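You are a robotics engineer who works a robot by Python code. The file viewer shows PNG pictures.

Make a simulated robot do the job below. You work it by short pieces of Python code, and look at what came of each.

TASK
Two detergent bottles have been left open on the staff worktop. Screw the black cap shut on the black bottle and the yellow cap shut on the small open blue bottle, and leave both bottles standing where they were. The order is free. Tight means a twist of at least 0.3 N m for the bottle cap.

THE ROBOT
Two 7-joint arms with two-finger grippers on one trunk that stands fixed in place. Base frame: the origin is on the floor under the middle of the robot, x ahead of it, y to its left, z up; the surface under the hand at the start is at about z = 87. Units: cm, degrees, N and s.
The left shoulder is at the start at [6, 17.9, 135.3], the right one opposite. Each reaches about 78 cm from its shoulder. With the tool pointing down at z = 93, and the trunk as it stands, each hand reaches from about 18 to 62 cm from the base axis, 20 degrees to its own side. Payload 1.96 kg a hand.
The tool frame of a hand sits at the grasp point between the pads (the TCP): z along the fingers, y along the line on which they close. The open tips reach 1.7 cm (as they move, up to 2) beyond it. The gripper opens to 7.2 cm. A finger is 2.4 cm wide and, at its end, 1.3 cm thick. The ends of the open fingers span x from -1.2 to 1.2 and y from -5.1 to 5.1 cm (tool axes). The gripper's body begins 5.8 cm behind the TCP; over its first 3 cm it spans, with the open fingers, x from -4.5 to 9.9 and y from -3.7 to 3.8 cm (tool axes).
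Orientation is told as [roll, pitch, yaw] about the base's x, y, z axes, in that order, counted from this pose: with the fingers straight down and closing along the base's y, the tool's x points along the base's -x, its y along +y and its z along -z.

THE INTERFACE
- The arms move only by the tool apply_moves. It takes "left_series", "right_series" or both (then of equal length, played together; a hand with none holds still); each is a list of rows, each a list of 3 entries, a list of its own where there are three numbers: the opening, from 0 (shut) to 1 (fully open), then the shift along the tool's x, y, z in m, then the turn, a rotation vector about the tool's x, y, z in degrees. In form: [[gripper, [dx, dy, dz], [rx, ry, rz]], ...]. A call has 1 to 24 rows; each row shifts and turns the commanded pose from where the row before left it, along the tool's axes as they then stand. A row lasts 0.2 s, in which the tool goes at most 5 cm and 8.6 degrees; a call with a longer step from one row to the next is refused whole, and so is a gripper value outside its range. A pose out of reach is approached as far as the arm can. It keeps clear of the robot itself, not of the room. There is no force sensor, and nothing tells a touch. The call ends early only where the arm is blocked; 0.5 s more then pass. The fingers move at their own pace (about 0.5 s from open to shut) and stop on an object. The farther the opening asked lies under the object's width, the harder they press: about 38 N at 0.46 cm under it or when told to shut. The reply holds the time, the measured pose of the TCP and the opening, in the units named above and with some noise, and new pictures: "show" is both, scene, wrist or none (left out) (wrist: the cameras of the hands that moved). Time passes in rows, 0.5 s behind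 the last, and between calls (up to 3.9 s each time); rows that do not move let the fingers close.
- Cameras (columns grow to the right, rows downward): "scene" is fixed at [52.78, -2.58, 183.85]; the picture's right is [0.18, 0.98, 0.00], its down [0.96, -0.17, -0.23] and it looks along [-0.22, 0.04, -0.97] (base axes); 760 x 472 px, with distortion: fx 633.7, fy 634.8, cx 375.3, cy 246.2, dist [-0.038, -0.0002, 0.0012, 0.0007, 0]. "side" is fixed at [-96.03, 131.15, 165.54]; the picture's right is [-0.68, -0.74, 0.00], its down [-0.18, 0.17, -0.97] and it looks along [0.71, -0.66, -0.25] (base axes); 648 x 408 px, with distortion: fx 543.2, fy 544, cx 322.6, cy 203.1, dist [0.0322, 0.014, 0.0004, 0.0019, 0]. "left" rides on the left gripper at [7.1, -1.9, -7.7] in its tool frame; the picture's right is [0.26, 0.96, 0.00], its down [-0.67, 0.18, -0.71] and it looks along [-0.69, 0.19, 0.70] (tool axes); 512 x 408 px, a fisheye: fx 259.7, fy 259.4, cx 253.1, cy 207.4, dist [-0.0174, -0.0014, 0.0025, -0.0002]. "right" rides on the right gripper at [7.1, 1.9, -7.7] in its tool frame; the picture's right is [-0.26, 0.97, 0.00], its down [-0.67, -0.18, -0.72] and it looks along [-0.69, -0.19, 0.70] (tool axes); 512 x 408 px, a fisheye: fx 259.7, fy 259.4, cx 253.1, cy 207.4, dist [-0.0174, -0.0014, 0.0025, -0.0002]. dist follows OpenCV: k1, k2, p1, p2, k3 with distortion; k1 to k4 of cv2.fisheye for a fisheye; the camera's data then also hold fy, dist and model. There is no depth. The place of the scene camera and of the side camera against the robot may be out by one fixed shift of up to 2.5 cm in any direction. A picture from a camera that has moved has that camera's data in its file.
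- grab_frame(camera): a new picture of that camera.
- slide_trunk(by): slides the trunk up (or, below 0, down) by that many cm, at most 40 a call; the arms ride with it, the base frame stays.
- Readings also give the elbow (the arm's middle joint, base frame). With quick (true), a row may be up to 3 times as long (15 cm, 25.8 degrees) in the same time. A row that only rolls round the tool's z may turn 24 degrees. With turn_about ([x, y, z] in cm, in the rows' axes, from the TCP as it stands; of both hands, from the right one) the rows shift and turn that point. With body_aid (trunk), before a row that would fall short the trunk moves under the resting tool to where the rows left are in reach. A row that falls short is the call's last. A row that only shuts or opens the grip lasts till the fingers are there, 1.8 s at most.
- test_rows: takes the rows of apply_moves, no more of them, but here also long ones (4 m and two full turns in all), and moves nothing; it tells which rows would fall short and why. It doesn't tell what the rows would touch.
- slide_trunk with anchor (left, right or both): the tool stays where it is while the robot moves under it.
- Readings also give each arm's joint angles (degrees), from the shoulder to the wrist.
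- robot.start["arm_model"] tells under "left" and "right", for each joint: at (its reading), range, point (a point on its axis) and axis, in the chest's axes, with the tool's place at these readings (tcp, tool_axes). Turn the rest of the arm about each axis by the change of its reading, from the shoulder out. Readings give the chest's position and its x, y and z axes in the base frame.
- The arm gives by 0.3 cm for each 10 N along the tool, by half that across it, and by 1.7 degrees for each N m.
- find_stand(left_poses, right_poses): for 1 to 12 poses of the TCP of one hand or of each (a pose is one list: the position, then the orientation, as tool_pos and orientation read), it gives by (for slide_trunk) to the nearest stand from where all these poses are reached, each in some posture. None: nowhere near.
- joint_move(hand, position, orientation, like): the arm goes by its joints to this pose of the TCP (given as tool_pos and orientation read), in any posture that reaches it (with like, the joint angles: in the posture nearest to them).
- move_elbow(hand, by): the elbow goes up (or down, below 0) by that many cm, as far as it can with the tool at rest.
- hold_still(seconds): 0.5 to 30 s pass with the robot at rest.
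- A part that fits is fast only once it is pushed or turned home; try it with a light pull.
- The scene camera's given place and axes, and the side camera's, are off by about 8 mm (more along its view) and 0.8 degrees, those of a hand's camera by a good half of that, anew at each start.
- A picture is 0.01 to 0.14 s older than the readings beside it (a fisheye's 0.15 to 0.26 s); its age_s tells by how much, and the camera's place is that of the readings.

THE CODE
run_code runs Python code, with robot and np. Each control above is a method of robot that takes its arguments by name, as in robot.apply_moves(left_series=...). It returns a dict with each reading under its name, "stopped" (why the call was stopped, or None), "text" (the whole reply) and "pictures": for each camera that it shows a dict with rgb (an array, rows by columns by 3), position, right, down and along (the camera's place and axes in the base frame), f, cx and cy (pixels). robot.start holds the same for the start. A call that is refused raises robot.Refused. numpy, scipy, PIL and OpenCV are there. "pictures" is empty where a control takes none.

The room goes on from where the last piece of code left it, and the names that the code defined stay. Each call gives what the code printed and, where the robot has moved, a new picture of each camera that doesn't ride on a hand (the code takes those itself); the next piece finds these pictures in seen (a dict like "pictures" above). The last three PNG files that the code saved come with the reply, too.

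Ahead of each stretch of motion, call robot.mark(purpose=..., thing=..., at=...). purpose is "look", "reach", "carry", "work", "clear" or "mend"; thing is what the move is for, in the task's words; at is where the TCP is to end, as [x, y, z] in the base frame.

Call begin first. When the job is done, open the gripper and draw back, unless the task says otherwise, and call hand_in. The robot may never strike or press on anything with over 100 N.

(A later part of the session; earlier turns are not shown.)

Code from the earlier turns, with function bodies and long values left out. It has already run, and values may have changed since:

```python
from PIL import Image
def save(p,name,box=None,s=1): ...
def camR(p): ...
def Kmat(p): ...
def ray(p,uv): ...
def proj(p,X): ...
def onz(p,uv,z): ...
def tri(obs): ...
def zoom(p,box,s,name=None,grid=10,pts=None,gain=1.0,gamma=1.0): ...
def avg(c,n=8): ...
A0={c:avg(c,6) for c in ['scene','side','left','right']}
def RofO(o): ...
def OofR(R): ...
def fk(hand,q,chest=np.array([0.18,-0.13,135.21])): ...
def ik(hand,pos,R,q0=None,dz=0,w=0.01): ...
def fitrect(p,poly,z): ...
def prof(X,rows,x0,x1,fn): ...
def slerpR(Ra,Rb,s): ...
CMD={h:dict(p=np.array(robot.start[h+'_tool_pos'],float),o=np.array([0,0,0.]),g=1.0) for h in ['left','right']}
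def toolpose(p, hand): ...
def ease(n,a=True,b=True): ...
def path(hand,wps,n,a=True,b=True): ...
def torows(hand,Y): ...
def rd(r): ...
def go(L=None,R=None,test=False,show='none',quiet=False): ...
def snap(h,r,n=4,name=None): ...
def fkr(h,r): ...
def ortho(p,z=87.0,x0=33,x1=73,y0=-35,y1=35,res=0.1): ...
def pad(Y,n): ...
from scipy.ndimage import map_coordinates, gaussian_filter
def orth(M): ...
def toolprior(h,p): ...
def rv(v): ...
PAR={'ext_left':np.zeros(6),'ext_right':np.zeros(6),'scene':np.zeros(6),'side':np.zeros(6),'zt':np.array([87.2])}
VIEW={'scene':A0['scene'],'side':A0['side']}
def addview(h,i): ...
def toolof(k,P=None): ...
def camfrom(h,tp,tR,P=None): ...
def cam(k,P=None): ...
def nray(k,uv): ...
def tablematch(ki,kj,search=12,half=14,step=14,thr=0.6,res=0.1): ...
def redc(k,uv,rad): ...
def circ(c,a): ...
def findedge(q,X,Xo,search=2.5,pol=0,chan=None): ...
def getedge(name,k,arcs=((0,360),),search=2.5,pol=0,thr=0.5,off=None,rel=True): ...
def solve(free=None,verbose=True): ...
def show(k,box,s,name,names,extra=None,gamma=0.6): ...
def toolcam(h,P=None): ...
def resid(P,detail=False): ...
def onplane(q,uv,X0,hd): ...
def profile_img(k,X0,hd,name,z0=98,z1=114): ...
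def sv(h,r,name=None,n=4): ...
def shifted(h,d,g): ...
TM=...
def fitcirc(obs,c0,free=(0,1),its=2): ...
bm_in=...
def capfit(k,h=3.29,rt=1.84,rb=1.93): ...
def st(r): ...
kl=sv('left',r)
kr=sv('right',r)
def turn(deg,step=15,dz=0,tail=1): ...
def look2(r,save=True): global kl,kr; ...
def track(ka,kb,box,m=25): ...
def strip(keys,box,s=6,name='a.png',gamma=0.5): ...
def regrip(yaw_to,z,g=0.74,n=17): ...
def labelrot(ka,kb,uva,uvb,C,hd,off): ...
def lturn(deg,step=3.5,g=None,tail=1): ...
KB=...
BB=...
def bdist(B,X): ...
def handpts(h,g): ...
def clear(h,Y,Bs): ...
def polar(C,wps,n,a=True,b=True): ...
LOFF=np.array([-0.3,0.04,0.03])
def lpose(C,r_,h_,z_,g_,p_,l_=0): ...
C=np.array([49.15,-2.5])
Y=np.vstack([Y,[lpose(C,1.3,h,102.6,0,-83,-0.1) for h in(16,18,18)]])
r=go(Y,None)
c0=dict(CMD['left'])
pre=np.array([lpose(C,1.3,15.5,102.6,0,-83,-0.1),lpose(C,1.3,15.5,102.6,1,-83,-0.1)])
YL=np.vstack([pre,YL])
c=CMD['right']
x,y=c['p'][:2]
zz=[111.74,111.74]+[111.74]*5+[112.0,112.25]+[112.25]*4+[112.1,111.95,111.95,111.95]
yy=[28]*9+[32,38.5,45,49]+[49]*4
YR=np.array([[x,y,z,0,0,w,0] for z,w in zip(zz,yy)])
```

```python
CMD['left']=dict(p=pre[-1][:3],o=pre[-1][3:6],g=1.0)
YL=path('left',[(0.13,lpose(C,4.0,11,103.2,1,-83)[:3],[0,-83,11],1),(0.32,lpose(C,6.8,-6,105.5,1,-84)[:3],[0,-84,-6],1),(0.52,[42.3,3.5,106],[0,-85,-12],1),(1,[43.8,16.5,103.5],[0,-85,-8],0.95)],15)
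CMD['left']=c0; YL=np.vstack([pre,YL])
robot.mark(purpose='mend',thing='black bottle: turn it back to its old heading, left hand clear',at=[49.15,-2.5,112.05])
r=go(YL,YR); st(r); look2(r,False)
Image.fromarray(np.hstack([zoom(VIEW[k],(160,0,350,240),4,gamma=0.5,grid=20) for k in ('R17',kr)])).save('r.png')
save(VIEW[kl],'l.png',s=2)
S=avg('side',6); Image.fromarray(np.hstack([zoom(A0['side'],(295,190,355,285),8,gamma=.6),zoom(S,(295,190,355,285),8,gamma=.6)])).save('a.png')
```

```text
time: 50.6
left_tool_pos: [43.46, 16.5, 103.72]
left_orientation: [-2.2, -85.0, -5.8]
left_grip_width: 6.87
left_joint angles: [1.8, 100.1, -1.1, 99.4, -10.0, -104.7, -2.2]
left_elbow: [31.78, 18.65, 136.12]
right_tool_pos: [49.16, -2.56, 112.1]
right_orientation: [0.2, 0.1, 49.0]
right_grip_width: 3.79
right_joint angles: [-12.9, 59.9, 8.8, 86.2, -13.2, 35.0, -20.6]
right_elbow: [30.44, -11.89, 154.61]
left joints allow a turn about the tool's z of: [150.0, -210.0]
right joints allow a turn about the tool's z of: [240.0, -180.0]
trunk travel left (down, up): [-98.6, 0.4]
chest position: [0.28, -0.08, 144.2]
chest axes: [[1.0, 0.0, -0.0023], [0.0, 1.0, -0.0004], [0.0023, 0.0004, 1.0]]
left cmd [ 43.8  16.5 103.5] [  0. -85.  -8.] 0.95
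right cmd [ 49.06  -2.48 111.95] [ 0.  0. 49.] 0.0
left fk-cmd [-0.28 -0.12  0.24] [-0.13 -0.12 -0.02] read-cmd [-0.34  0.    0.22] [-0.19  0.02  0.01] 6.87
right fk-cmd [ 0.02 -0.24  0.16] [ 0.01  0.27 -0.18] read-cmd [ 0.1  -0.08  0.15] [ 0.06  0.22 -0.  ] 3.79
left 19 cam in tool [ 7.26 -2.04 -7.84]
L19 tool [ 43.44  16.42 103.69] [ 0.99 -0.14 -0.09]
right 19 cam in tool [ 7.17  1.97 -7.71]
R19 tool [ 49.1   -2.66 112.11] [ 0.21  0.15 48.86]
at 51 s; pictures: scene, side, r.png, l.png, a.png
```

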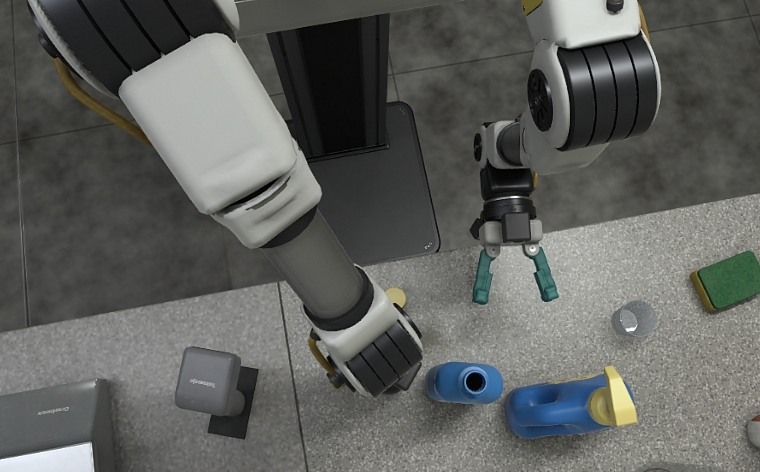

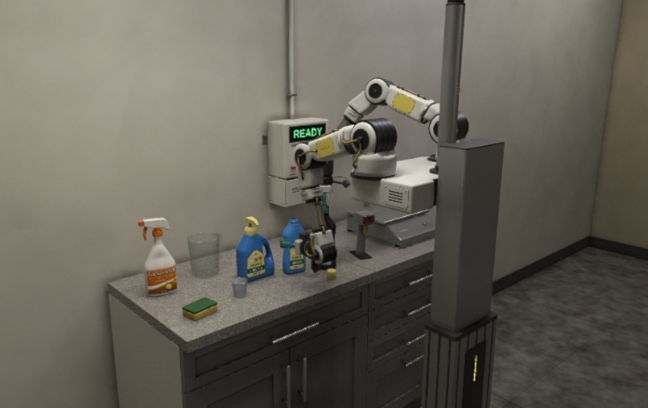

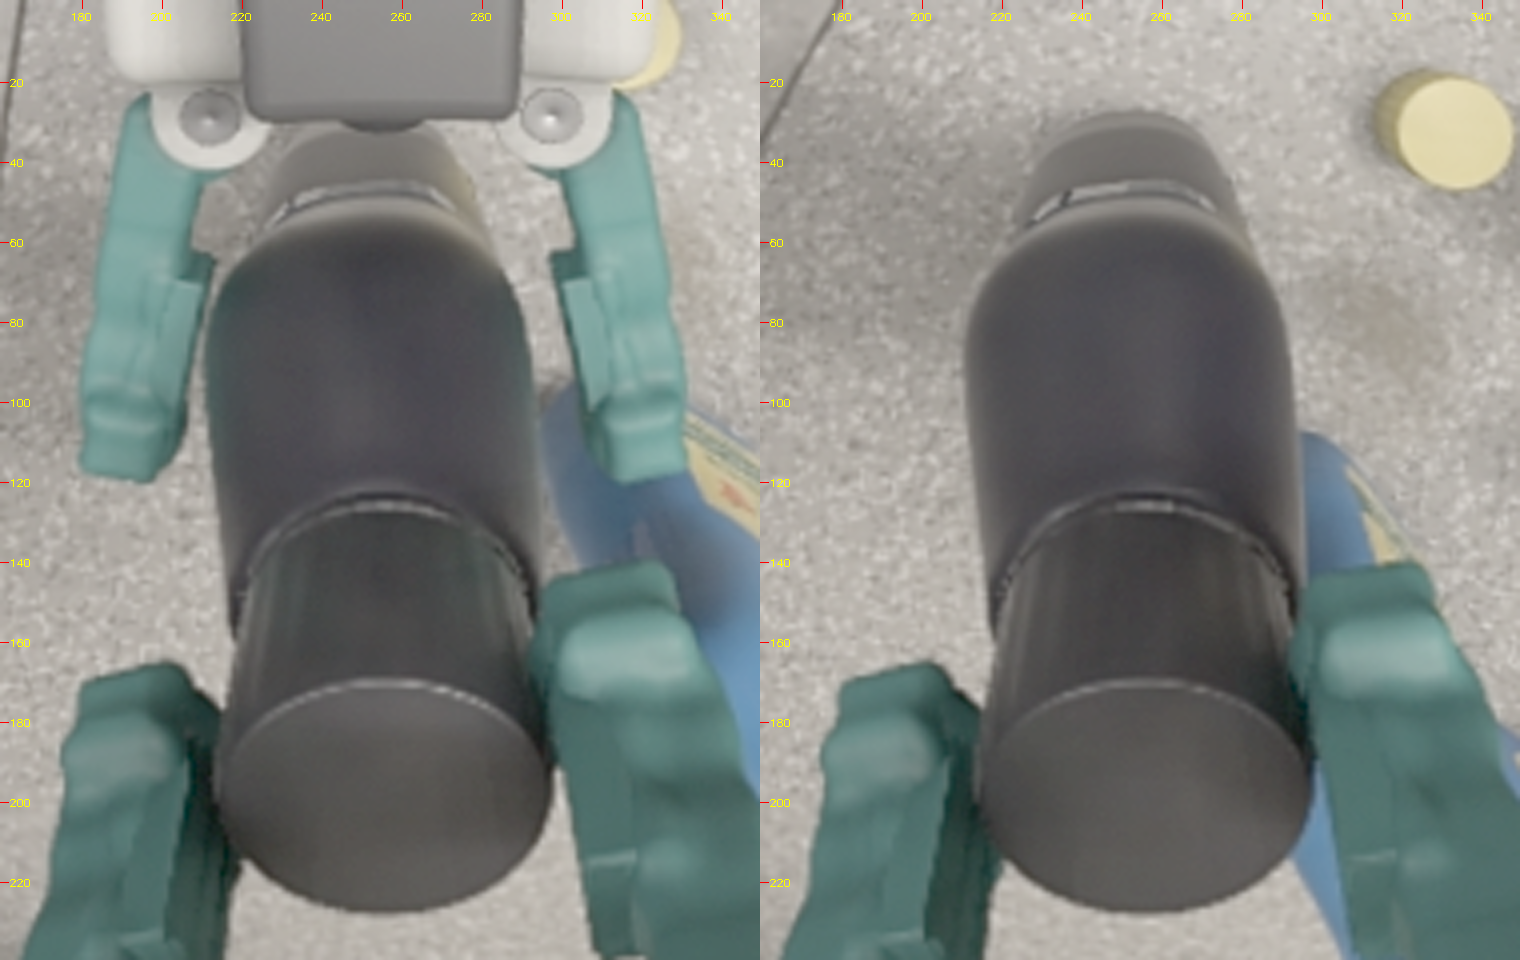

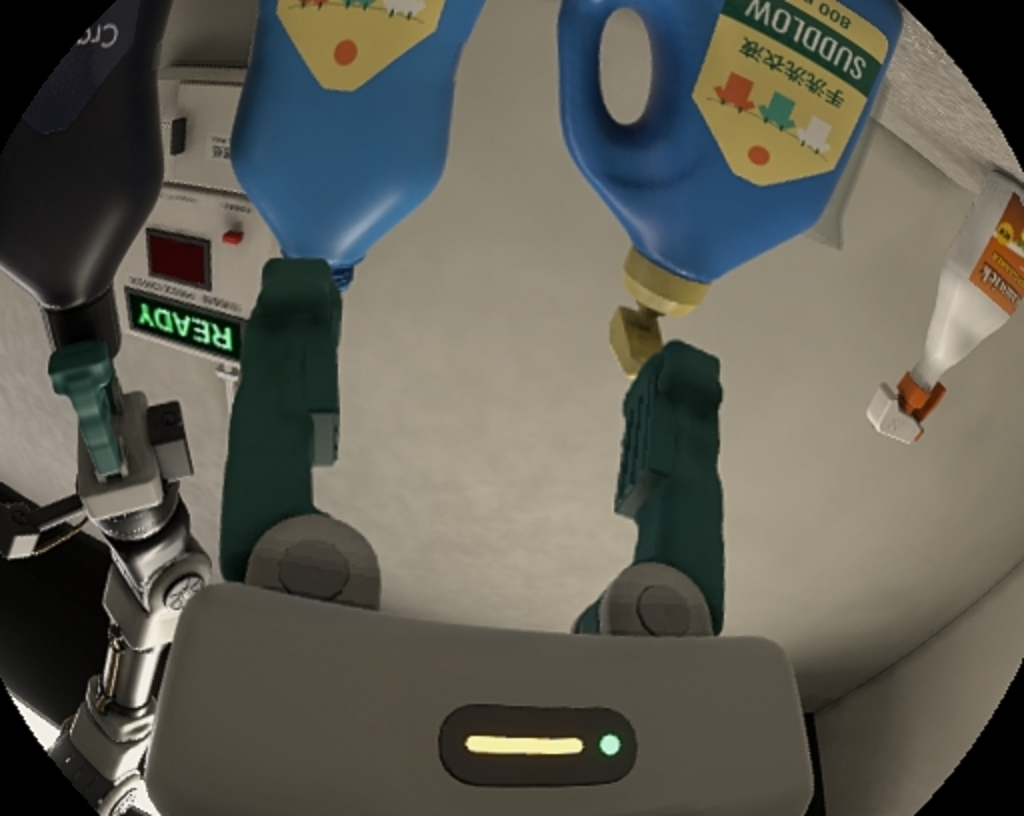

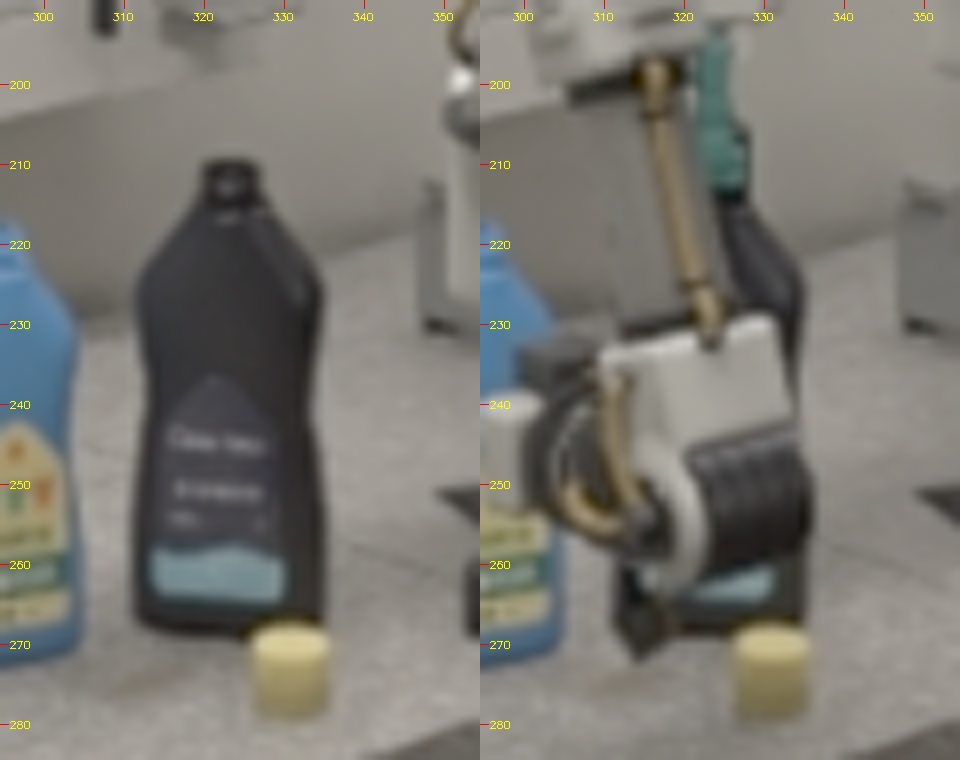

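```python
TM+= [m for m in (tablematch(a,b,search=8,step=12) for a,b in [('R19','R1'),('R19','R0')]) if m]
solve(free=['R19'],verbose=False); print(PAR['R19'])
yc=fitcirc([(cam('R19'),((90,271),),0,3),(cam('R1'),((95,265),),0,2),(cam('L0'),((95,265),),0,2),(cam('R0'),((95,265),),0,2)],PAR['ycap'],free=(0,1,2,3))
KB['hd']=35
c0=dict(CMD['right'])
pre=np.array([np.r_[c0['p'],c0['o'],0.74]])
CMD['right']=dict(p=c0['p'],o=c0['o'],g=0.74)
YR=path('right',[(0.14,[49.0,-2.45,115.6],[0,0,50],0.74),(0.28,[45.5,-0.5,117],[0,0,54],0.74),(0.46,[40.4,2.1,112],[0,0,59],0.74),(0.7,[39.95,2.1,101],[0,0,64],0.74),(1,[40.02,1.99,90.02],[0,0,65],0.72)],17)
CMD['right']=c0; YR=pad(np.vstack([pre,YR]),1)
clear('right',YR,[KB,BB]); go(None,YR,test=True)
```

```text
R19 R1 444 of 445 shift [0.04 0.1 ] span [ 37.2 -20.6] [67.2 32.2]
R19 R0 413 of 413 shift [0.04 0.1 ] span [ 37.2 -27.8] [67.2 32.2]
[ 0.03  0.08 -0.04  0.06 -0.03 -0.02]
circle [40.05  1.98 90.05  1.69] rms 0.11 118
[ 49.1  -2.5 112.    0.    0.   49.    0.7] [0.6, 8.2] zmin 110.0
[ 49.1  -2.5 112.8   0.    0.   49.    0.7] [0.6, 8.2] zmin 110.8
[ 49.   -2.5 114.1   0.    0.   49.3   0.7] [0.9, 8.4] zmin 112.1
[ 49.   -2.5 115.4   0.    0.   49.9   0.7] [1.4, 8.9] zmin 113.4
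[ 48.1  -2.  116.4   0.    0.   51.2   0.7] [2.2, 9.5] zmin 114.4
[ 46.   -0.8 117.    0.    0.   53.5   0.7] [2.8, 10.3] zmin 115.0
[ 43.9   0.4 116.4   0.    0.   55.5   0.7] [2.3, 10.1] zmin 114.4
[ 41.5   1.6 114.3   0.    0.   57.4   0.7] [2.5, 9.8] zmin 112.3
[ 40.4   2.1 111.8   0.    0.   59.1   0.7] [3.6, 9.9] zmin 109.8
[ 40.2   2.1 108.9   0.    0.   60.9   0.7] [3.3, 9.8] zmin 107.0
[ 40.    2.1 105.6   0.    0.   62.5   0.7] [2.3, 8.6] zmin 103.7
[ 40.    2.1 102.3   0.    0.   63.7   0.7] [2.4, 8.0] zmin 100.4
[40.   2.1 99.5  0.   0.  64.2  0.7] [2.5, 8.1] zmin 97.5
[40.   2.1 96.8  0.   0.  64.5  0.7] [2.4, 7.6] zmin 94.9
[40.   2.1 94.3  0.   0.  64.8  0.7] [2.3, 7.6] zmin 92.4
[40.   2.  92.2  0.   0.  64.9  0.7] [2.2, 7.4] zmin 90.3
[40.   2.  90.8  0.   0.  65.   0.7] [2.2, 7.4] zmin 88.9
[40.   2.  90.   0.   0.  65.   0.7] [2.1, 7.5] zmin 88.1
[40.   2.  90.   0.   0.  65.   0.7] [2.1, 7.5] zmin 88.1
right_series 19 max step 0.0339 2.3
every row is in reach
at 51 s; pictures: scene, side
```

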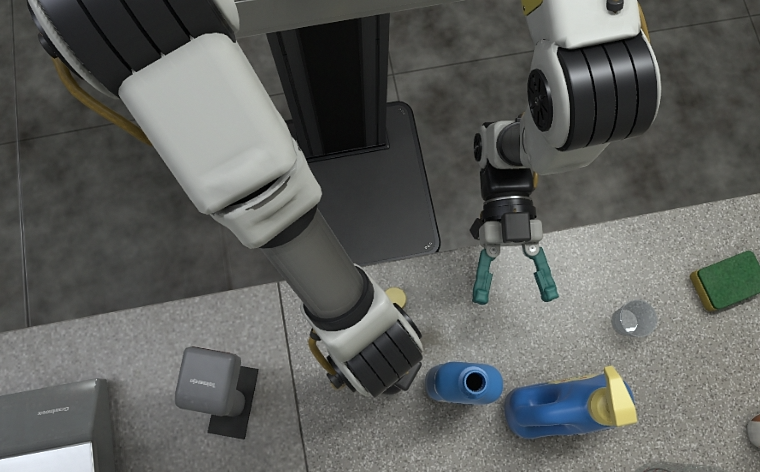

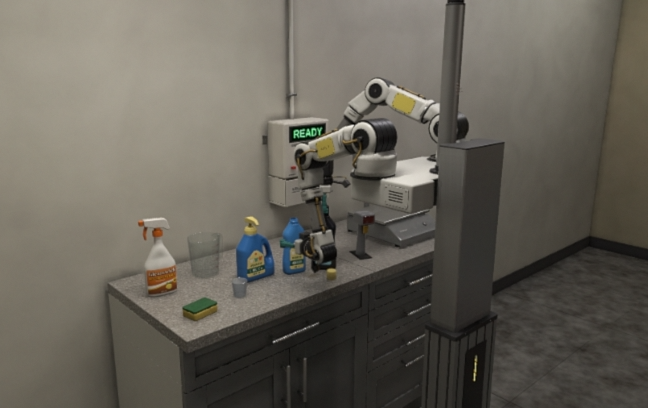

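```python
robot.mark(purpose='reach',thing='yellow cap',at=[40.05,1.98,90.1])
r=go(None,YR); st(r); kr=sv('right',r)
def capfit2(k,zt,zb,rt=1.69,rb=1.76,free=(0,1)):
    q=toolcam('right'); q['rgb']=VIEW[k]['rgb']
    b=fitcirc([(q,((-65,66),),0,4)],[0,0,zb,rb],free=(0,1,3)); t=fitcirc([(q,((100,261),),0,4)],[0,0,zt,rt],free=free)
    a=np.radians(np.arange(0,360,6.)); zoom(q,(150,100,370,290),5,'r.png',pts=np.vstack([proj(q,circ(c,a)) for c in(b,t)]),gamma=.8); return b,t
tp,tR=toolof(kr); capfit2(kr,tp[2]-90.05,tp[2]-86.97);
```

```text
time: 55.6
left_tool_pos: [43.53, 16.64, 103.67]
left_orientation: [-2.5, -85.1, -5.5]
left_grip_width: 6.87
left_joint angles: [1.9, 100.1, -1.1, 99.4, -10.1, -104.6, -2.1]
left_elbow: [31.92, 18.97, 135.78]
right_tool_pos: [40.08, 2.01, 90.28]
right_orientation: [0.2, 0.2, 65.3]
right_grip_width: 5.18
right_joint angles: [-25.3, 96.3, 6.5, 66.4, -21.1, 18.6, -20.4]
right_elbow: [29.64, -6.3, 137.89]
right joints allow a turn about the tool's z of: [240.0, -180.0]
trunk travel left (down, up): [-98.6, 0.4]
chest position: [0.25, -0.04, 144.2]
chest axes: [[1.0, 0.0, -0.0021], [0.0, 1.0, -0.0006], [0.0021, 0.0006, 1.0]]
left cmd [ 43.8  16.5 103.5] [  0. -85.  -8.] 0.95
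right cmd [40.02  1.99 90.02] [ 0.  0. 65.] 0.72
left fk-cmd [-0.31 -0.06  0.21] [-0.26 -0.02 -0.  ] read-cmd [-0.27  0.14  0.17] [-0.23 -0.07  0.01] 6.87
right fk-cmd [-0.03 -0.16  0.2 ] [-0.24  0.25  0.09] read-cmd [0.06 0.02 0.26] [-0.1   0.27  0.3 ] 5.18
right 20 cam in tool [ 7.08  2.1  -7.63]
R20 tool [40.    1.93 90.24] [ 0.13  0.3  65.16]
circle [0.1  0.01 3.27 1.68] rms 0.83 17
circle [-0.14 -0.01  0.19  1.69] rms 0.29 27
at 56 s; pictures: scene, side, r.png
```

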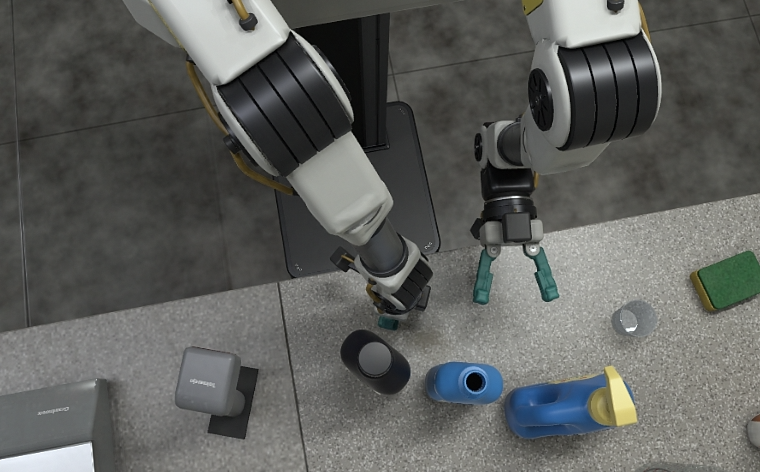

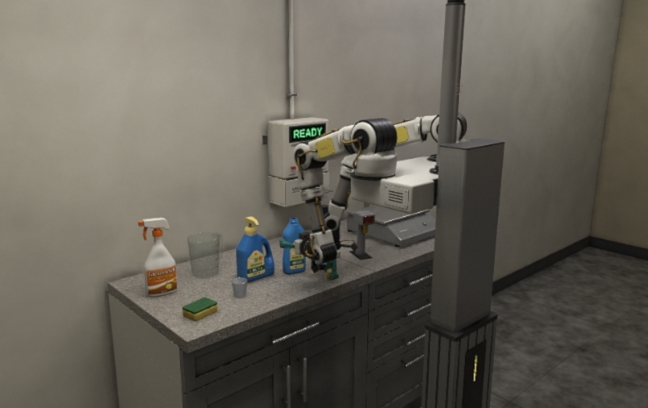

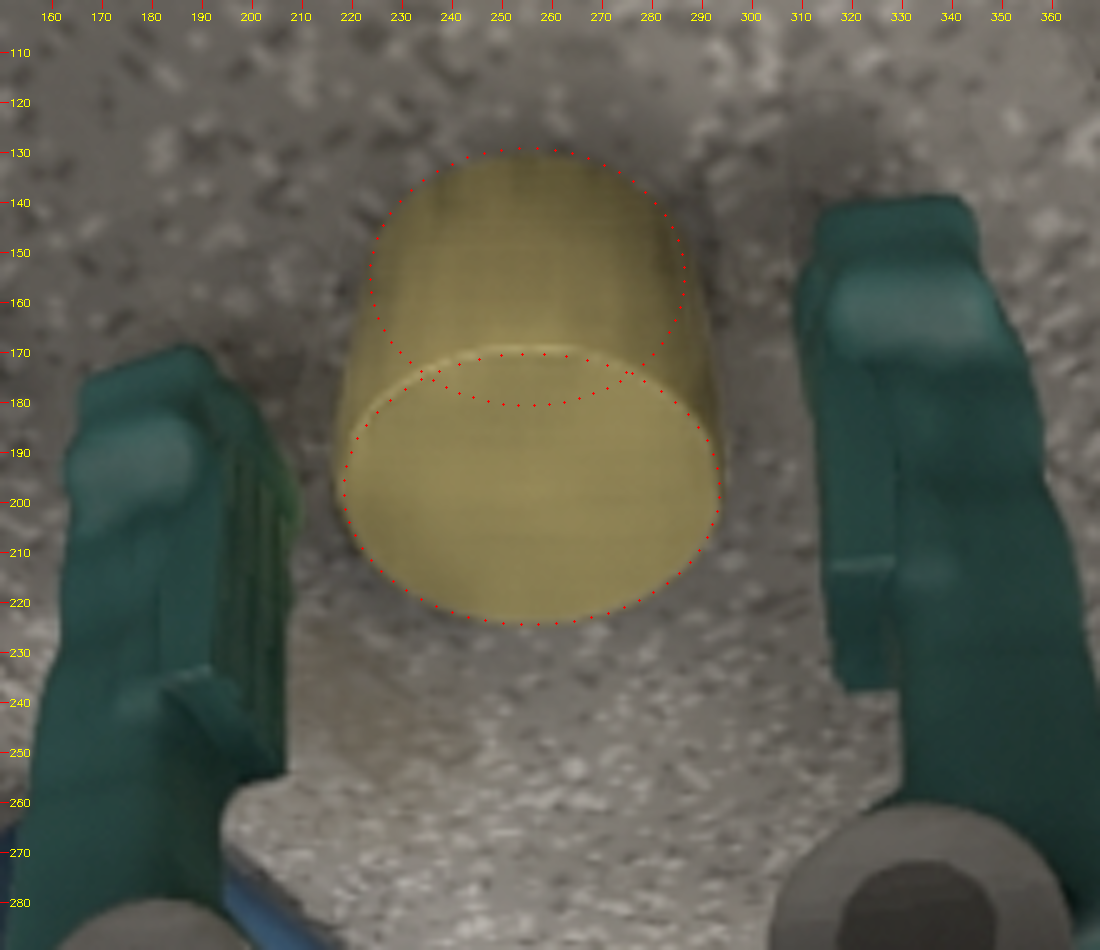

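```python
TM+= [m for m in (tablematch(a,b,search=8,step=12) for a,b in [('R20','R1'),('R20','R3')]) if m]
solve(free=['R20'],verbose=False); tp,tR=toolof('R20'); print(PAR['R20'],tp,OofR(tR),'cap in tool',(yc[:3]-tp)@tR)
yc2=fitcirc([(cam('R20'),((100,261),),0,3),(cam('R19'),((90,271),),0,3),(cam('R1'),((95,265),),0,2),(cam('L0'),((95,265),),0,2)],yc,free=(0,1,2,3)); d=(yc2[:3]-tp)@tR; print(d)
```

```text
R20 R1 90 of 90 shift [-0.03 -0.11] span [ 37.2 -11. ] [52.8 32.2]
R20 R3 17 of 17 shift [ 0.01 -0.32] span [37.2 -1.4] [44.4 32.2]
[ 0.04  0.01 -0.08 -0.09 -0.03  0.03] [40.05  1.94 90.15] [ 0.06  0.37 65.19] cap in tool [-0.04  0.01  0.1 ]
circle [40.06  1.98 90.03  1.7 ] rms 0.2 116
[-0.04  0.01  0.12]
at 56 s; pictures: none, as the robot has not moved
```

```python
c0=dict(CMD['right'])
pre=np.array([np.r_[c0['p'],c0['o'],0]])
def carry(yaw,z=115.8,n=22):
    CMD['right']=dict(p=c0['p'],o=c0['o'],g=0)
    Y=path('right',[(0.3,[40.1,2.3,102],[0,0,65+(yaw-65)*0.22],0),(0.6,[43.5,4.8,113],[0,0,65+(yaw-65)*0.57],0),(1,[53.76,8.42,z],[0,0,yaw],0)],n)
    CMD['right']=c0; return pad(np.vstack([pre,Y]),1)
for yaw in(195,180,165):
    Y=carry(yaw); print(yaw); go(None,Y,test=True)
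Y=carry(180); clear('right',Y,[KB,BB])
for yaw in(195,180):
    Z=np.array([[40,2,105,0,0,80,0],[53.8,8.4,115.8,0,0,130,0],[53.8,8.4,115.8,0,0,yaw,0],[53.8,8.4,110.2,0,0,yaw,0]]+[[53.8,8.4,110.2,0,0,w,0] for w in(120,40,-40,-100,-120,-140,-160,-180)]); go(None,Z,test=True)
```

```text
195
right_series 24 max step 0.0235 8.3
every row is in reach
180
right_series 24 max step 0.0235 7.3
every row is in reach
165
right_series 24 max step 0.0235 6.4
every row is in reach
[40.  2. 90.  0.  0. 65.  0.] [2.1, 7.5] zmin 88.2
[40.   2.  90.8  0.   0.  66.2  0. ] [2.4, 7.4] zmin 89.0
[40.   2.  92.1  0.   0.  68.3  0. ] [2.5, 7.4] zmin 90.3
[40.   2.  93.9  0.   0.  71.5  0. ] [2.4, 7.5] zmin 92.1
[40.   2.1 96.   0.   0.  75.6  0. ] [2.4, 7.3] zmin 94.2
[40.1  2.1 98.   0.   0.  80.1  0. ] [2.4, 7.7] zmin 96.2
[ 40.1   2.2 100.    0.    0.   84.9   0. ] [2.9, 8.4] zmin 98.2
[ 40.1   2.3 101.9   0.    0.   90.    0. ] [3.7, 8.8] zmin 100.1
[ 40.3   2.5 104.    0.    0.   95.7   0. ] [4.0, 8.8] zmin 102.2
[ 40.6   2.8 106.2   0.    0.  102.3   0. ] [4.1, 8.5] zmin 104.4
[ 41.2   3.3 108.5   0.    0.  109.4   0. ] [4.4, 8.5] zmin 106.7
[ 41.9   3.8 110.5   0.    0.  116.7   0. ] [4.4, 8.5] zmin 108.7
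[ 42.7   4.3 112.    0.    0.  123.9   0. ] [5.6, 8.2] zmin 110.3
[ 43.5   4.8 113.    0.    0.  130.7   0. ] [6.0, 7.7] zmin 111.2
[ 44.4   5.3 113.6   0.    0.  137.2   0. ] [5.7, 7.0] zmin 111.8
[ 45.4   5.7 114.1   0.    0.  143.6   0. ] [5.6, 6.1] zmin 112.4
[ 46.5   6.1 114.6   0.    0.  150.    0. ] [5.6, 5.2] zmin 112.8
[ 47.8   6.6 115.    0.    0.  156.3   0. ] [6.0, 4.3] zmin 113.2
[ 49.2   7.1 115.4   0.    0.  162.5   0. ] [6.6, 3.8] zmin 113.6
[ 50.7   7.5 115.6   0.    0.  168.7   0. ] [7.5, 3.7] zmin 113.8
[ 52.1   7.9 115.7   0.    0.  174.    0. ] [8.0, 3.9] zmin 114.0
[ 53.1   8.2 115.8   0.    0.  177.8   0. ] [8.5, 3.9] zmin 114.0
[ 53.8   8.4 115.8   0.    0.  180.    0. ] [8.8, 3.9] zmin 114.0
[ 53.8   8.4 115.8   0.    0.  180.    0. ] [8.8, 3.9] zmin 114.0
right_series 12 max step 0.1866 80.0
right hand would fall short: row 2, 11, 12 (row 2: joint 6 at its end (1 is at the shoulder); short by 0.4 cm and 1.0 degrees; another posture of the arm reaches the last pose; with body_aid the robot looks for a place from which the rows are in reach)
right_series 12 max step 0.1866 80.0
right hand would fall short: row 2, 11, 12 (row 2: joint 6 at its end (1 is at the shoulder); short by 0.4 cm and 1.0 degrees; another posture of the arm reaches the last pose; with body_aid the robot looks for a place from which the rows are in reach)
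at 56 s; pictures: scene, side
```

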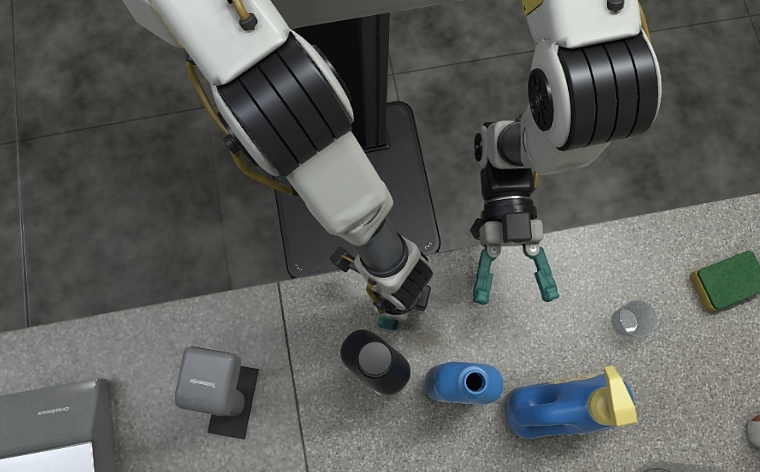

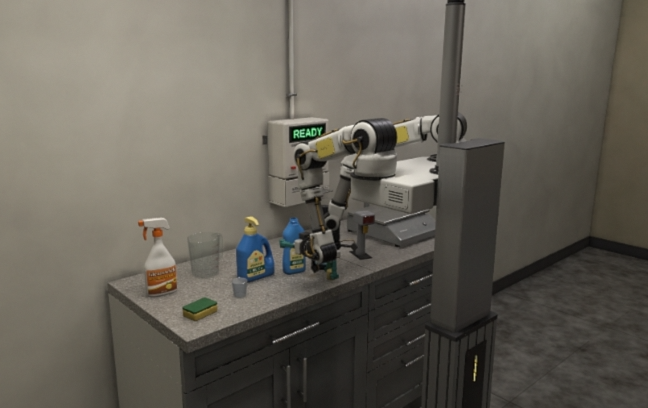

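```python
Y=carry(160,z=114.8,n=18); go(None,Y,test=True)
robot.mark(purpose='carry',thing='yellow cap',at=[53.87,8.39,110.4])
r=go(None,Y); st(r); kr=sv('right',r,n=6); kl=sv('left',r)
show(kr,(150,50,370,250),5,'r.png',[bm_in],gamma=0.7)
```

```text
right_series 20 max step 0.0302 7.5
every row is in reach
time: 60.9
left_tool_pos: [43.52, 16.66, 103.67]
left_orientation: [-2.7, -85.1, -5.3]
left_grip_width: 6.87
left_joint angles: [1.9, 100.2, -1.1, 99.4, -10.1, -104.7, -2.1]
left_elbow: [32.16, 18.83, 136.06]
right_tool_pos: [53.81, 8.32, 114.91]
right_orientation: [-0.1, 0.1, 160.1]
right_grip_width: 3.52
right_joint angles: [-25.8, 71.9, 5.9, 53.9, -6.9, 54.2, -128.4]
right_elbow: [29.86, -6.05, 148.95]
right joints allow a turn about the tool's z of: [310.0, -50.0]
trunk travel left (down, up): [-98.6, 0.4]
chest position: [0.34, 0.17, 144.2]
chest axes: [[1.0, 0.0, -0.0023], [0.0, 1.0, -0.001], [0.0023, 0.001, 1.0]]
left cmd [ 43.8  16.5 103.5] [  0. -85.  -8.] 0.95
right cmd [ 53.76   8.42 114.8 ] [  0.   0. 160.] 0.0
left fk-cmd [-0.29  0.13  0.17] [-0.3  -0.01 -0.  ] read-cmd [-0.28  0.16  0.17] [-0.24 -0.07  0.01] 6.87
right fk-cmd [ 0.12 -0.1   0.18] [ 0.07 -0.09  0.06] read-cmd [ 0.05 -0.1   0.11] [ 0.06 -0.13  0.1 ] 3.52
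right 21 cam in tool [ 7.09  1.92 -7.71]
R21 tool [ 53.85   8.32 114.95] [ -0.11   0.08 160.07]
left 20 cam in tool [ 7.25 -2.07 -7.81]
L20 tool [ 43.47  16.62 103.63] [ 0.99 -0.14 -0.09]
at 61 s; pictures: scene, side, r.png
```

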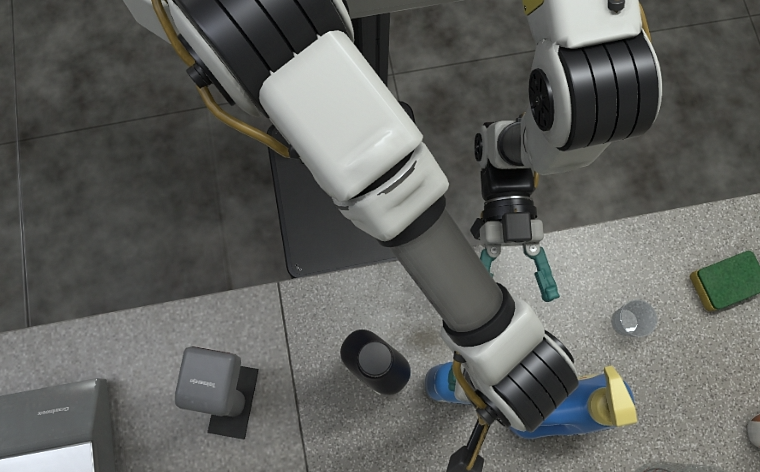

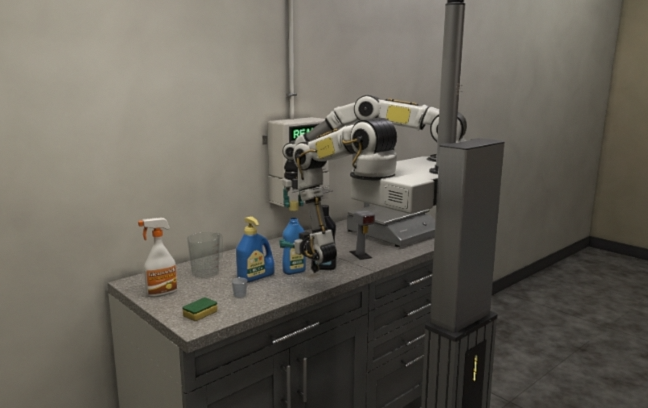

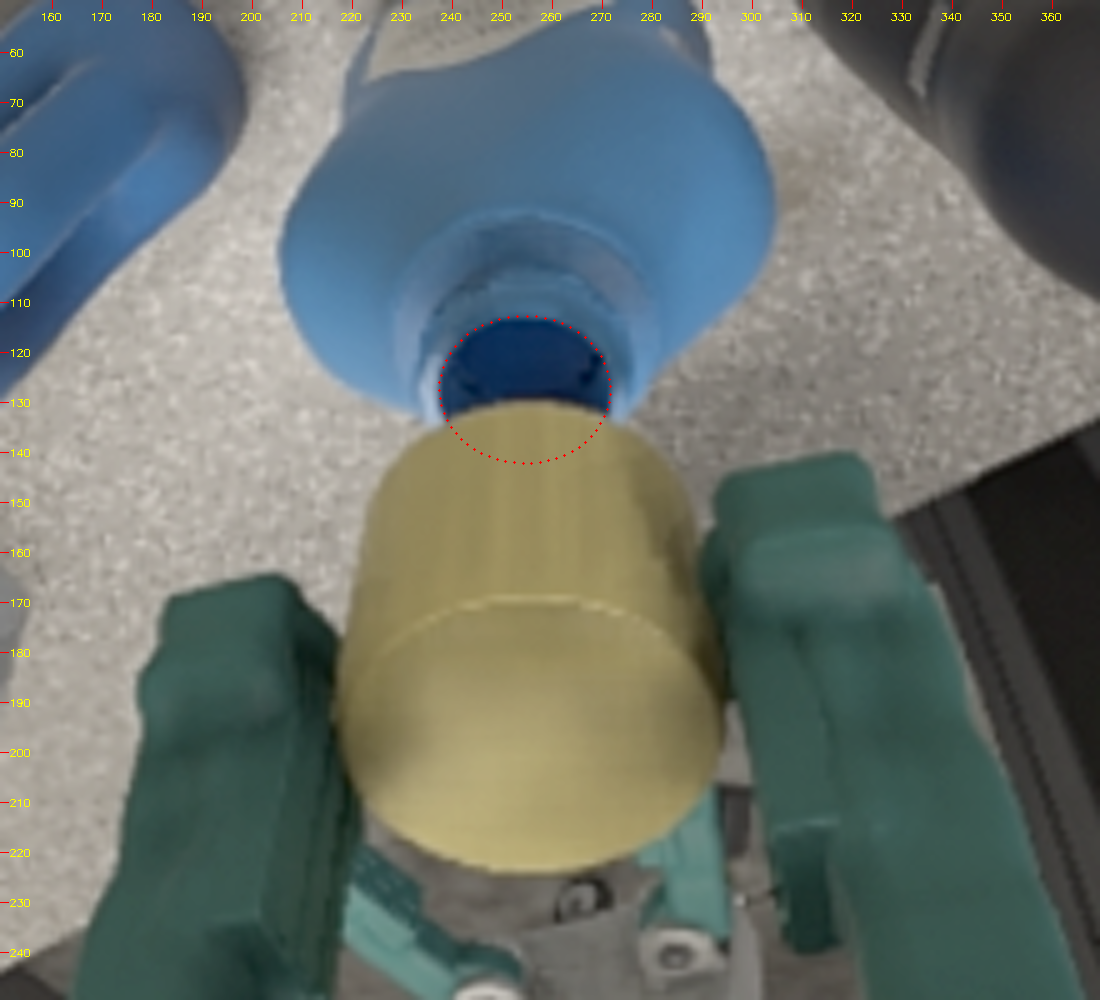

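```python
TM+= [m for m in (tablematch(a,b,search=8,step=12) for a,b in [('R21','R1'),('R21','R6')]) if m]
solve(free=['R21'],verbose=False); tp,tR=toolof('R21'); print(PAR['R21'],tp,OofR(tR))
m21=fitcirc([(cam('R21'),((-95,96),),1,2)],bm_in,free=(0,1)); print('mouth - tool',m21[:2]-tp[:2])
fitcirc([(cam('R21'),((-95,96),),1,2),(cam('R6'),((0,360),),1,2),(cam('R5'),((0,360),),1,1.5)],bm_in,free=(0,1,2,3))
b,t=capfit2('R21',0.12,3.2)
q=cam('L20'); a=np.radians(np.arange(0,360,6.)); zoom(q,(100,100,260,260),6,'l.png',pts=np.vstack([proj(q,circ([tp[0],tp[1],tp[2]-3.2,1.76],a)),proj(q,circ([53.87,8.39,108.15,1.33],a))]));
```

```text
R21 R1 160 of 160 shift [0.06 0.03] span [ 37.2 -27.8] [54.  32.2]
R21 R6 125 of 125 shift [0.08 0.04] span [ 37.2 -27.8] [55.2 32.2]
[-0.   -0.01 -0.04  0.08 -0.01  0.12] [ 53.85   8.31 114.91] [ -0.18   0.06 160.19]
circle [ 53.87   8.39 108.2    1.1 ] rms 0.18 32
mouth - tool [0.02 0.08]
circle [ 53.87   8.39 108.21   1.1 ] rms 0.24 152
circle [0.08 0.03 3.2  1.71] rms 0.24 22
circle [-0.04  0.01  0.12  1.69] rms 0.45 27
at 61 s; pictures: r.png, l.png
```

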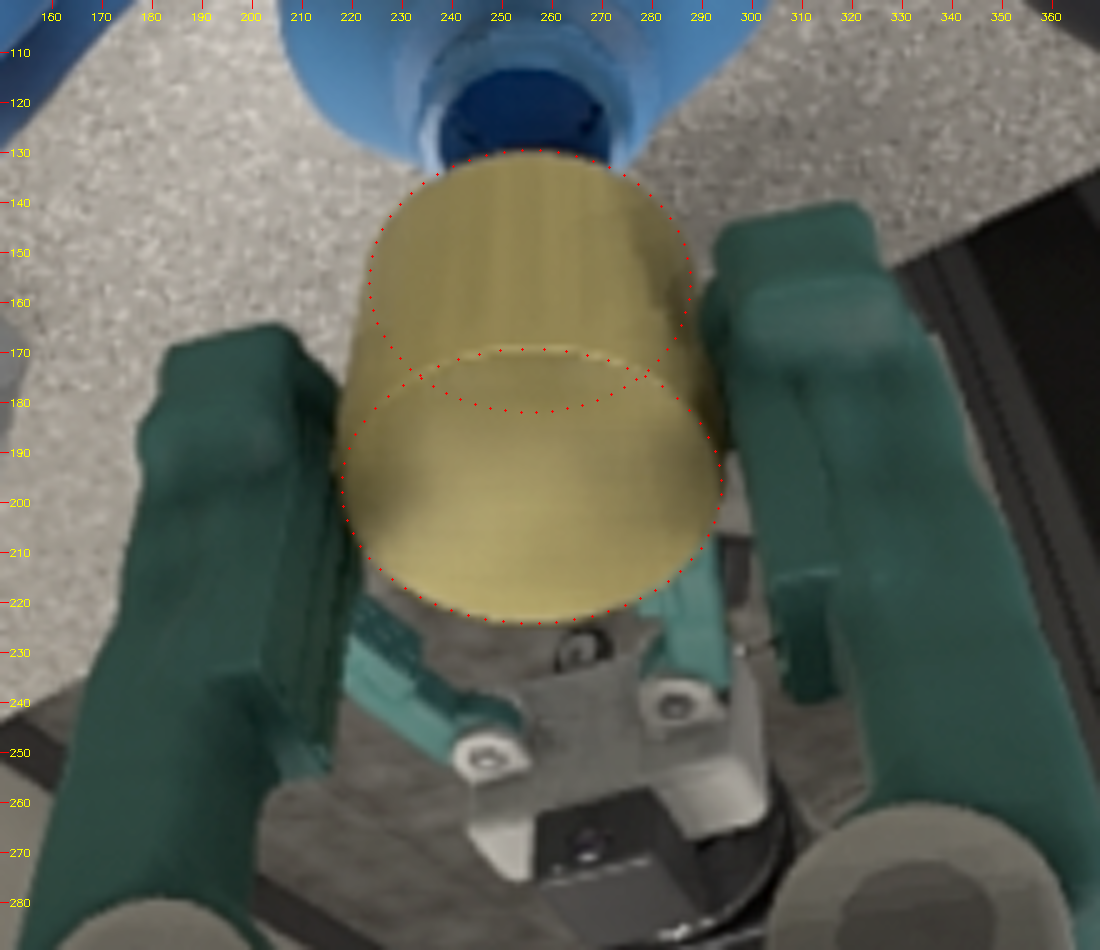

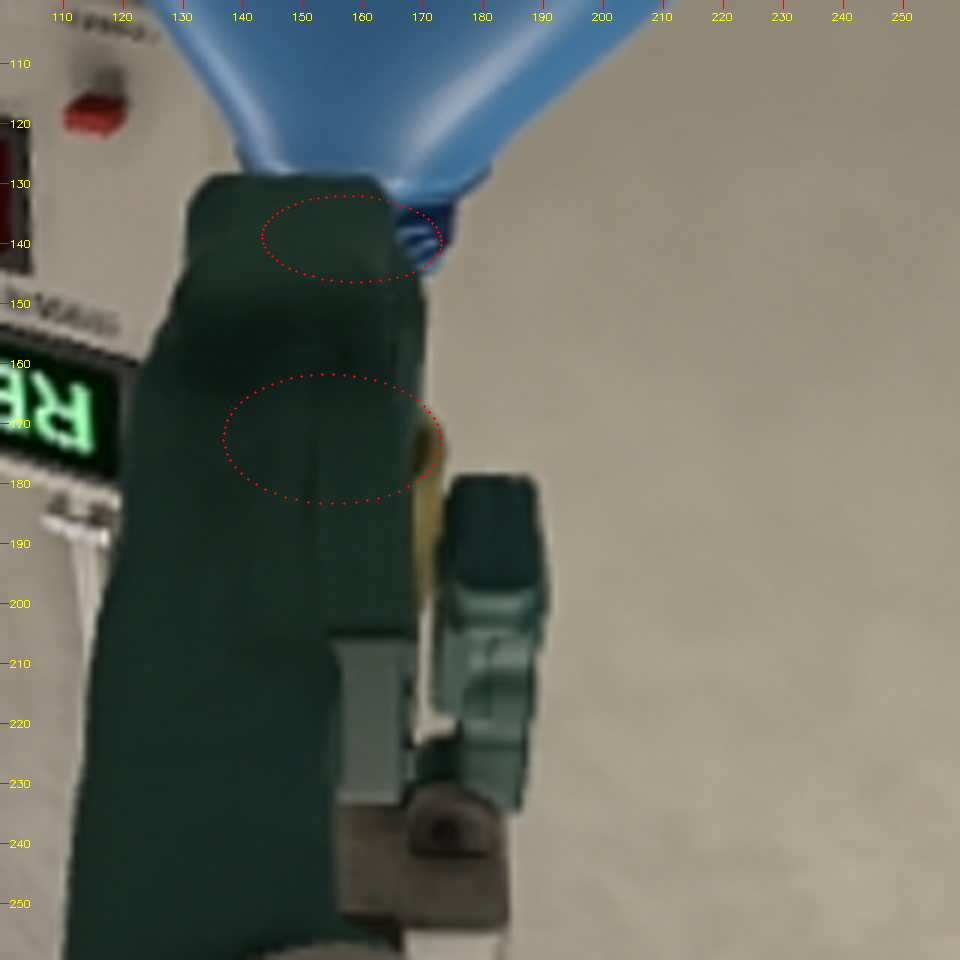

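```python
xy=np.array([53.78,8.49])
R7=np.array([np.r_[xy,z,0,0,160,0] for z in [114.1,113.0,112.0,111.3,110.75,110.4,110.15,110.15]])
r=go(None,R7); st(r); look2(r,False)
zoom(VIEW[kr],(150,20,370,250),4,'r.png',gamma=0.7); zoom(VIEW[kl],(100,0,260,200),4,'l.png',gamma=0.7); print(redc('L20',(172,26),8),redc(kl,(172,26),8))
```

```text
time: 62.6
left_tool_pos: [43.49, 16.66, 103.68]
left_orientation: [-2.7, -85.1, -5.3]
left_grip_width: 6.87
left_joint angles: [1.9, 100.2, -1.1, 99.3, -10.0, -104.6, -2.1]
left_elbow: [32.16, 18.83, 136.06]
right_tool_pos: [53.78, 8.47, 110.46]
right_orientation: [0.0, 0.0, 160.1]
right_grip_width: 3.52
right_joint angles: [-26.2, 80.2, 6.1, 46.8, -7.4, 53.2, -128.4]
right_elbow: [30.37, -5.5, 145.77]
right joints allow a turn about the tool's z of: [310.0, -50.0]
trunk travel left (down, up): [-98.6, 0.4]
chest position: [0.29, 0.17, 144.21]
chest axes: [[1.0, 0.0, -0.002], [0.0, 1.0, -0.001], [0.002, 0.001, 1.0]]
left cmd [ 43.8  16.5 103.5] [  0. -85.  -8.] 0.95
right cmd [ 53.78   8.49 110.15] [  0.   0. 160.] 0.0
left fk-cmd [-0.27  0.17  0.17] [-0.25 -0.03  0.09] read-cmd [-0.31  0.16  0.18] [-0.24 -0.07  0.01] 6.87
right fk-cmd [0.03 0.03 0.37] [0.05 0.11 0.08] read-cmd [ 0.   -0.02  0.31] [0.  0.  0.1] 3.52
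left 21 cam in tool [ 7.25 -2.07 -7.8 ]
L21 tool [ 43.47  16.63 103.64] [ 0.99 -0.14 -0.09]
right 22 cam in tool [ 7.22  1.94 -7.75]
R22 tool [ 53.82   8.48 110.51] [  0.    -0.08 160.11]
[171.47  26.  ] [171.75  26.04]
at 63 s; pictures: scene, side, r.png, l.png
```

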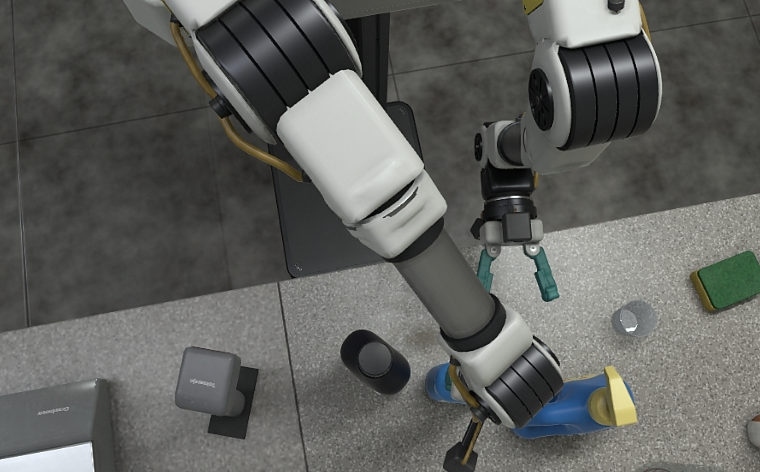

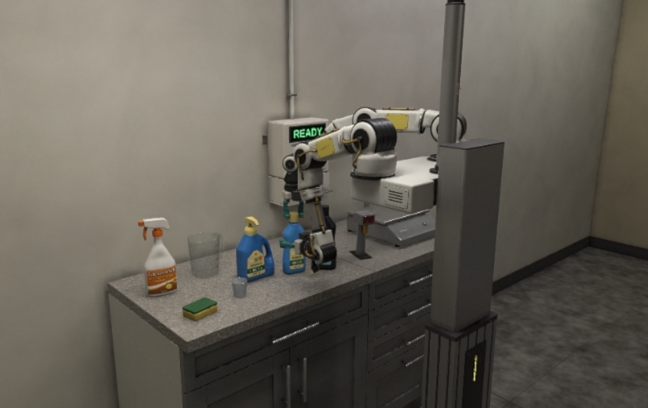

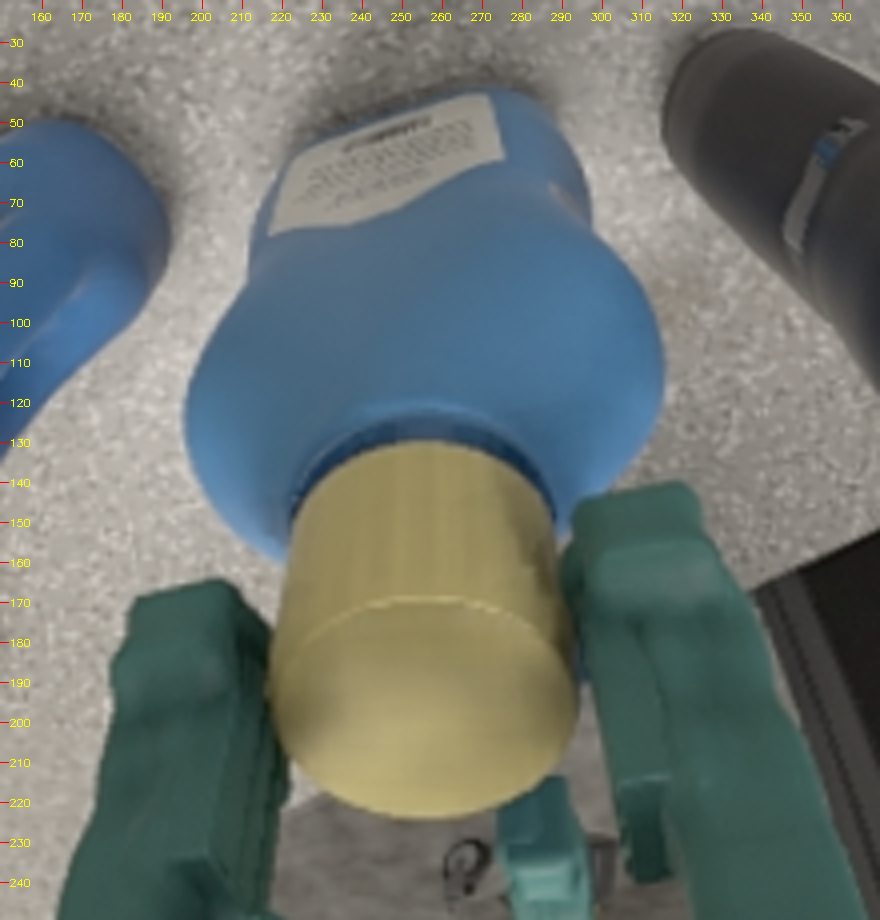

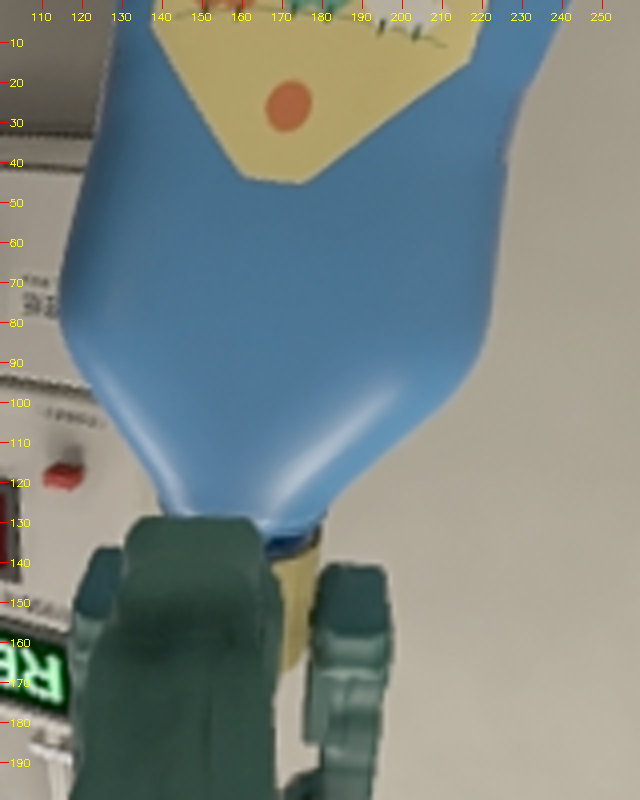

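```python
CB=np.array([53.87,8.39])
q=cam('L21'); d=ray(q,(171.75,26.04)); DOT=q['position']+d*((PAR['dotb']-q['position'])@d); print(DOT,PAR['dotb'])
def dotrot(k):
    q=cam(k); q0=cam('L21'); g=VIEW[k]['rgb'].astype(float); best=None
    s=(g[...,0]-g[...,1])/(g.sum(-1)+1); s=gaussian_filter(s,1.5)
    A=np.arange(10,-125,-1.); UV=np.array([proj(q0,(DOT-np.r_[CB,0])@rv([0,0,a]).T+np.r_[CB,0]) for a in A])
    v=map_coordinates(s,[UV[:,1],UV[:,0]],order=1); uv=redc(k,UV[v.argmax()],7)
    A=np.arange(10,-125,-0.1); UV=proj(q0,np.array([(DOT-np.r_[CB,0])@rv([0,0,a]).T+np.r_[CB,0] for a in A])); e=np.linalg.norm(UV-uv,axis=1)
    return A[e.argmin()].round(1),e.min().round(1),uv.round(1),v.max().round(2)
robot.mark(purpose='work',thing='yellow cap',at=[53.87,8.39,110.1])
Y=turn(130,step=16,dz=0.15); go(None,Y,test=True)
r=go(None,Y); st(r); look2(r,False); print('bottle turned',dotrot(kl))
Image.fromarray(np.hstack([zoom(VIEW[k],(100,0,260,200),4,gamma=0.7) for k in('L21',kl)])).save('l.png')
```

```text
[51.32  9.21 98.25] [51.28  9.11 98.17]
right_series 10 max step 0.0015 15.3
every row is in reach
time: 64.8
left_tool_pos: [43.52, 16.64, 103.67]
left_orientation: [-2.7, -85.1, -5.3]
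left_grip_width: 6.87
left_joint angles: [1.9, 99.5, -1.1, 100.1, -10.1, -104.8, -2.1]
left_elbow: [31.97, 18.73, 136.13]
right_tool_pos: [53.72, 8.51, 110.33]
right_orientation: [0.2, -0.2, 30.1]
right_grip_width: 3.52
right_joint angles: [-35.8, 80.3, -15.7, 47.8, 19.5, 53.4, -8.8]
right_elbow: [28.59, -2.84, 144.95]
right joints allow a turn about the tool's z of: [180.0, -180.0]
trunk travel left (down, up): [-98.6, 0.4]
chest position: [0.37, 0.21, 143.69]
chest axes: [[1.0, 0.0, -0.0021], [0.0, 1.0, -0.0009], [0.0021, 0.0009, 1.0]]
left cmd [ 43.8  16.5 103.5] [  0. -85.  -8.] 0.95
right cmd [ 53.78   8.49 110.  ] [ 0.  0. 30.] 0.0
left fk-cmd [-0.15  0.19  0.02] [-0.31 -0.12  0.02] read-cmd [-0.28  0.14  0.17] [-0.24 -0.07  0.01] 6.87
right fk-cmd [0.16 0.05 0.2 ] [ 0.26 -0.22  0.1 ] read-cmd [-0.06  0.02  0.33] [ 0.27 -0.07  0.1 ] 3.52
left 22 cam in tool [ 7.24 -2.06 -7.81]
L22 tool [ 43.54  16.64 103.56] [ 0.99 -0.14 -0.08]
right 23 cam in tool [ 7.05  1.92 -7.6 ]
R23 tool [ 53.84   8.53 110.25] [ 0.13 -0.29 30.12]
bottle turned (np.float64(-1.7), np.float64(0.1), array([173. ,  26.1]), np.float64(0.31))
at 65 s; pictures: scene, side, l.png
```

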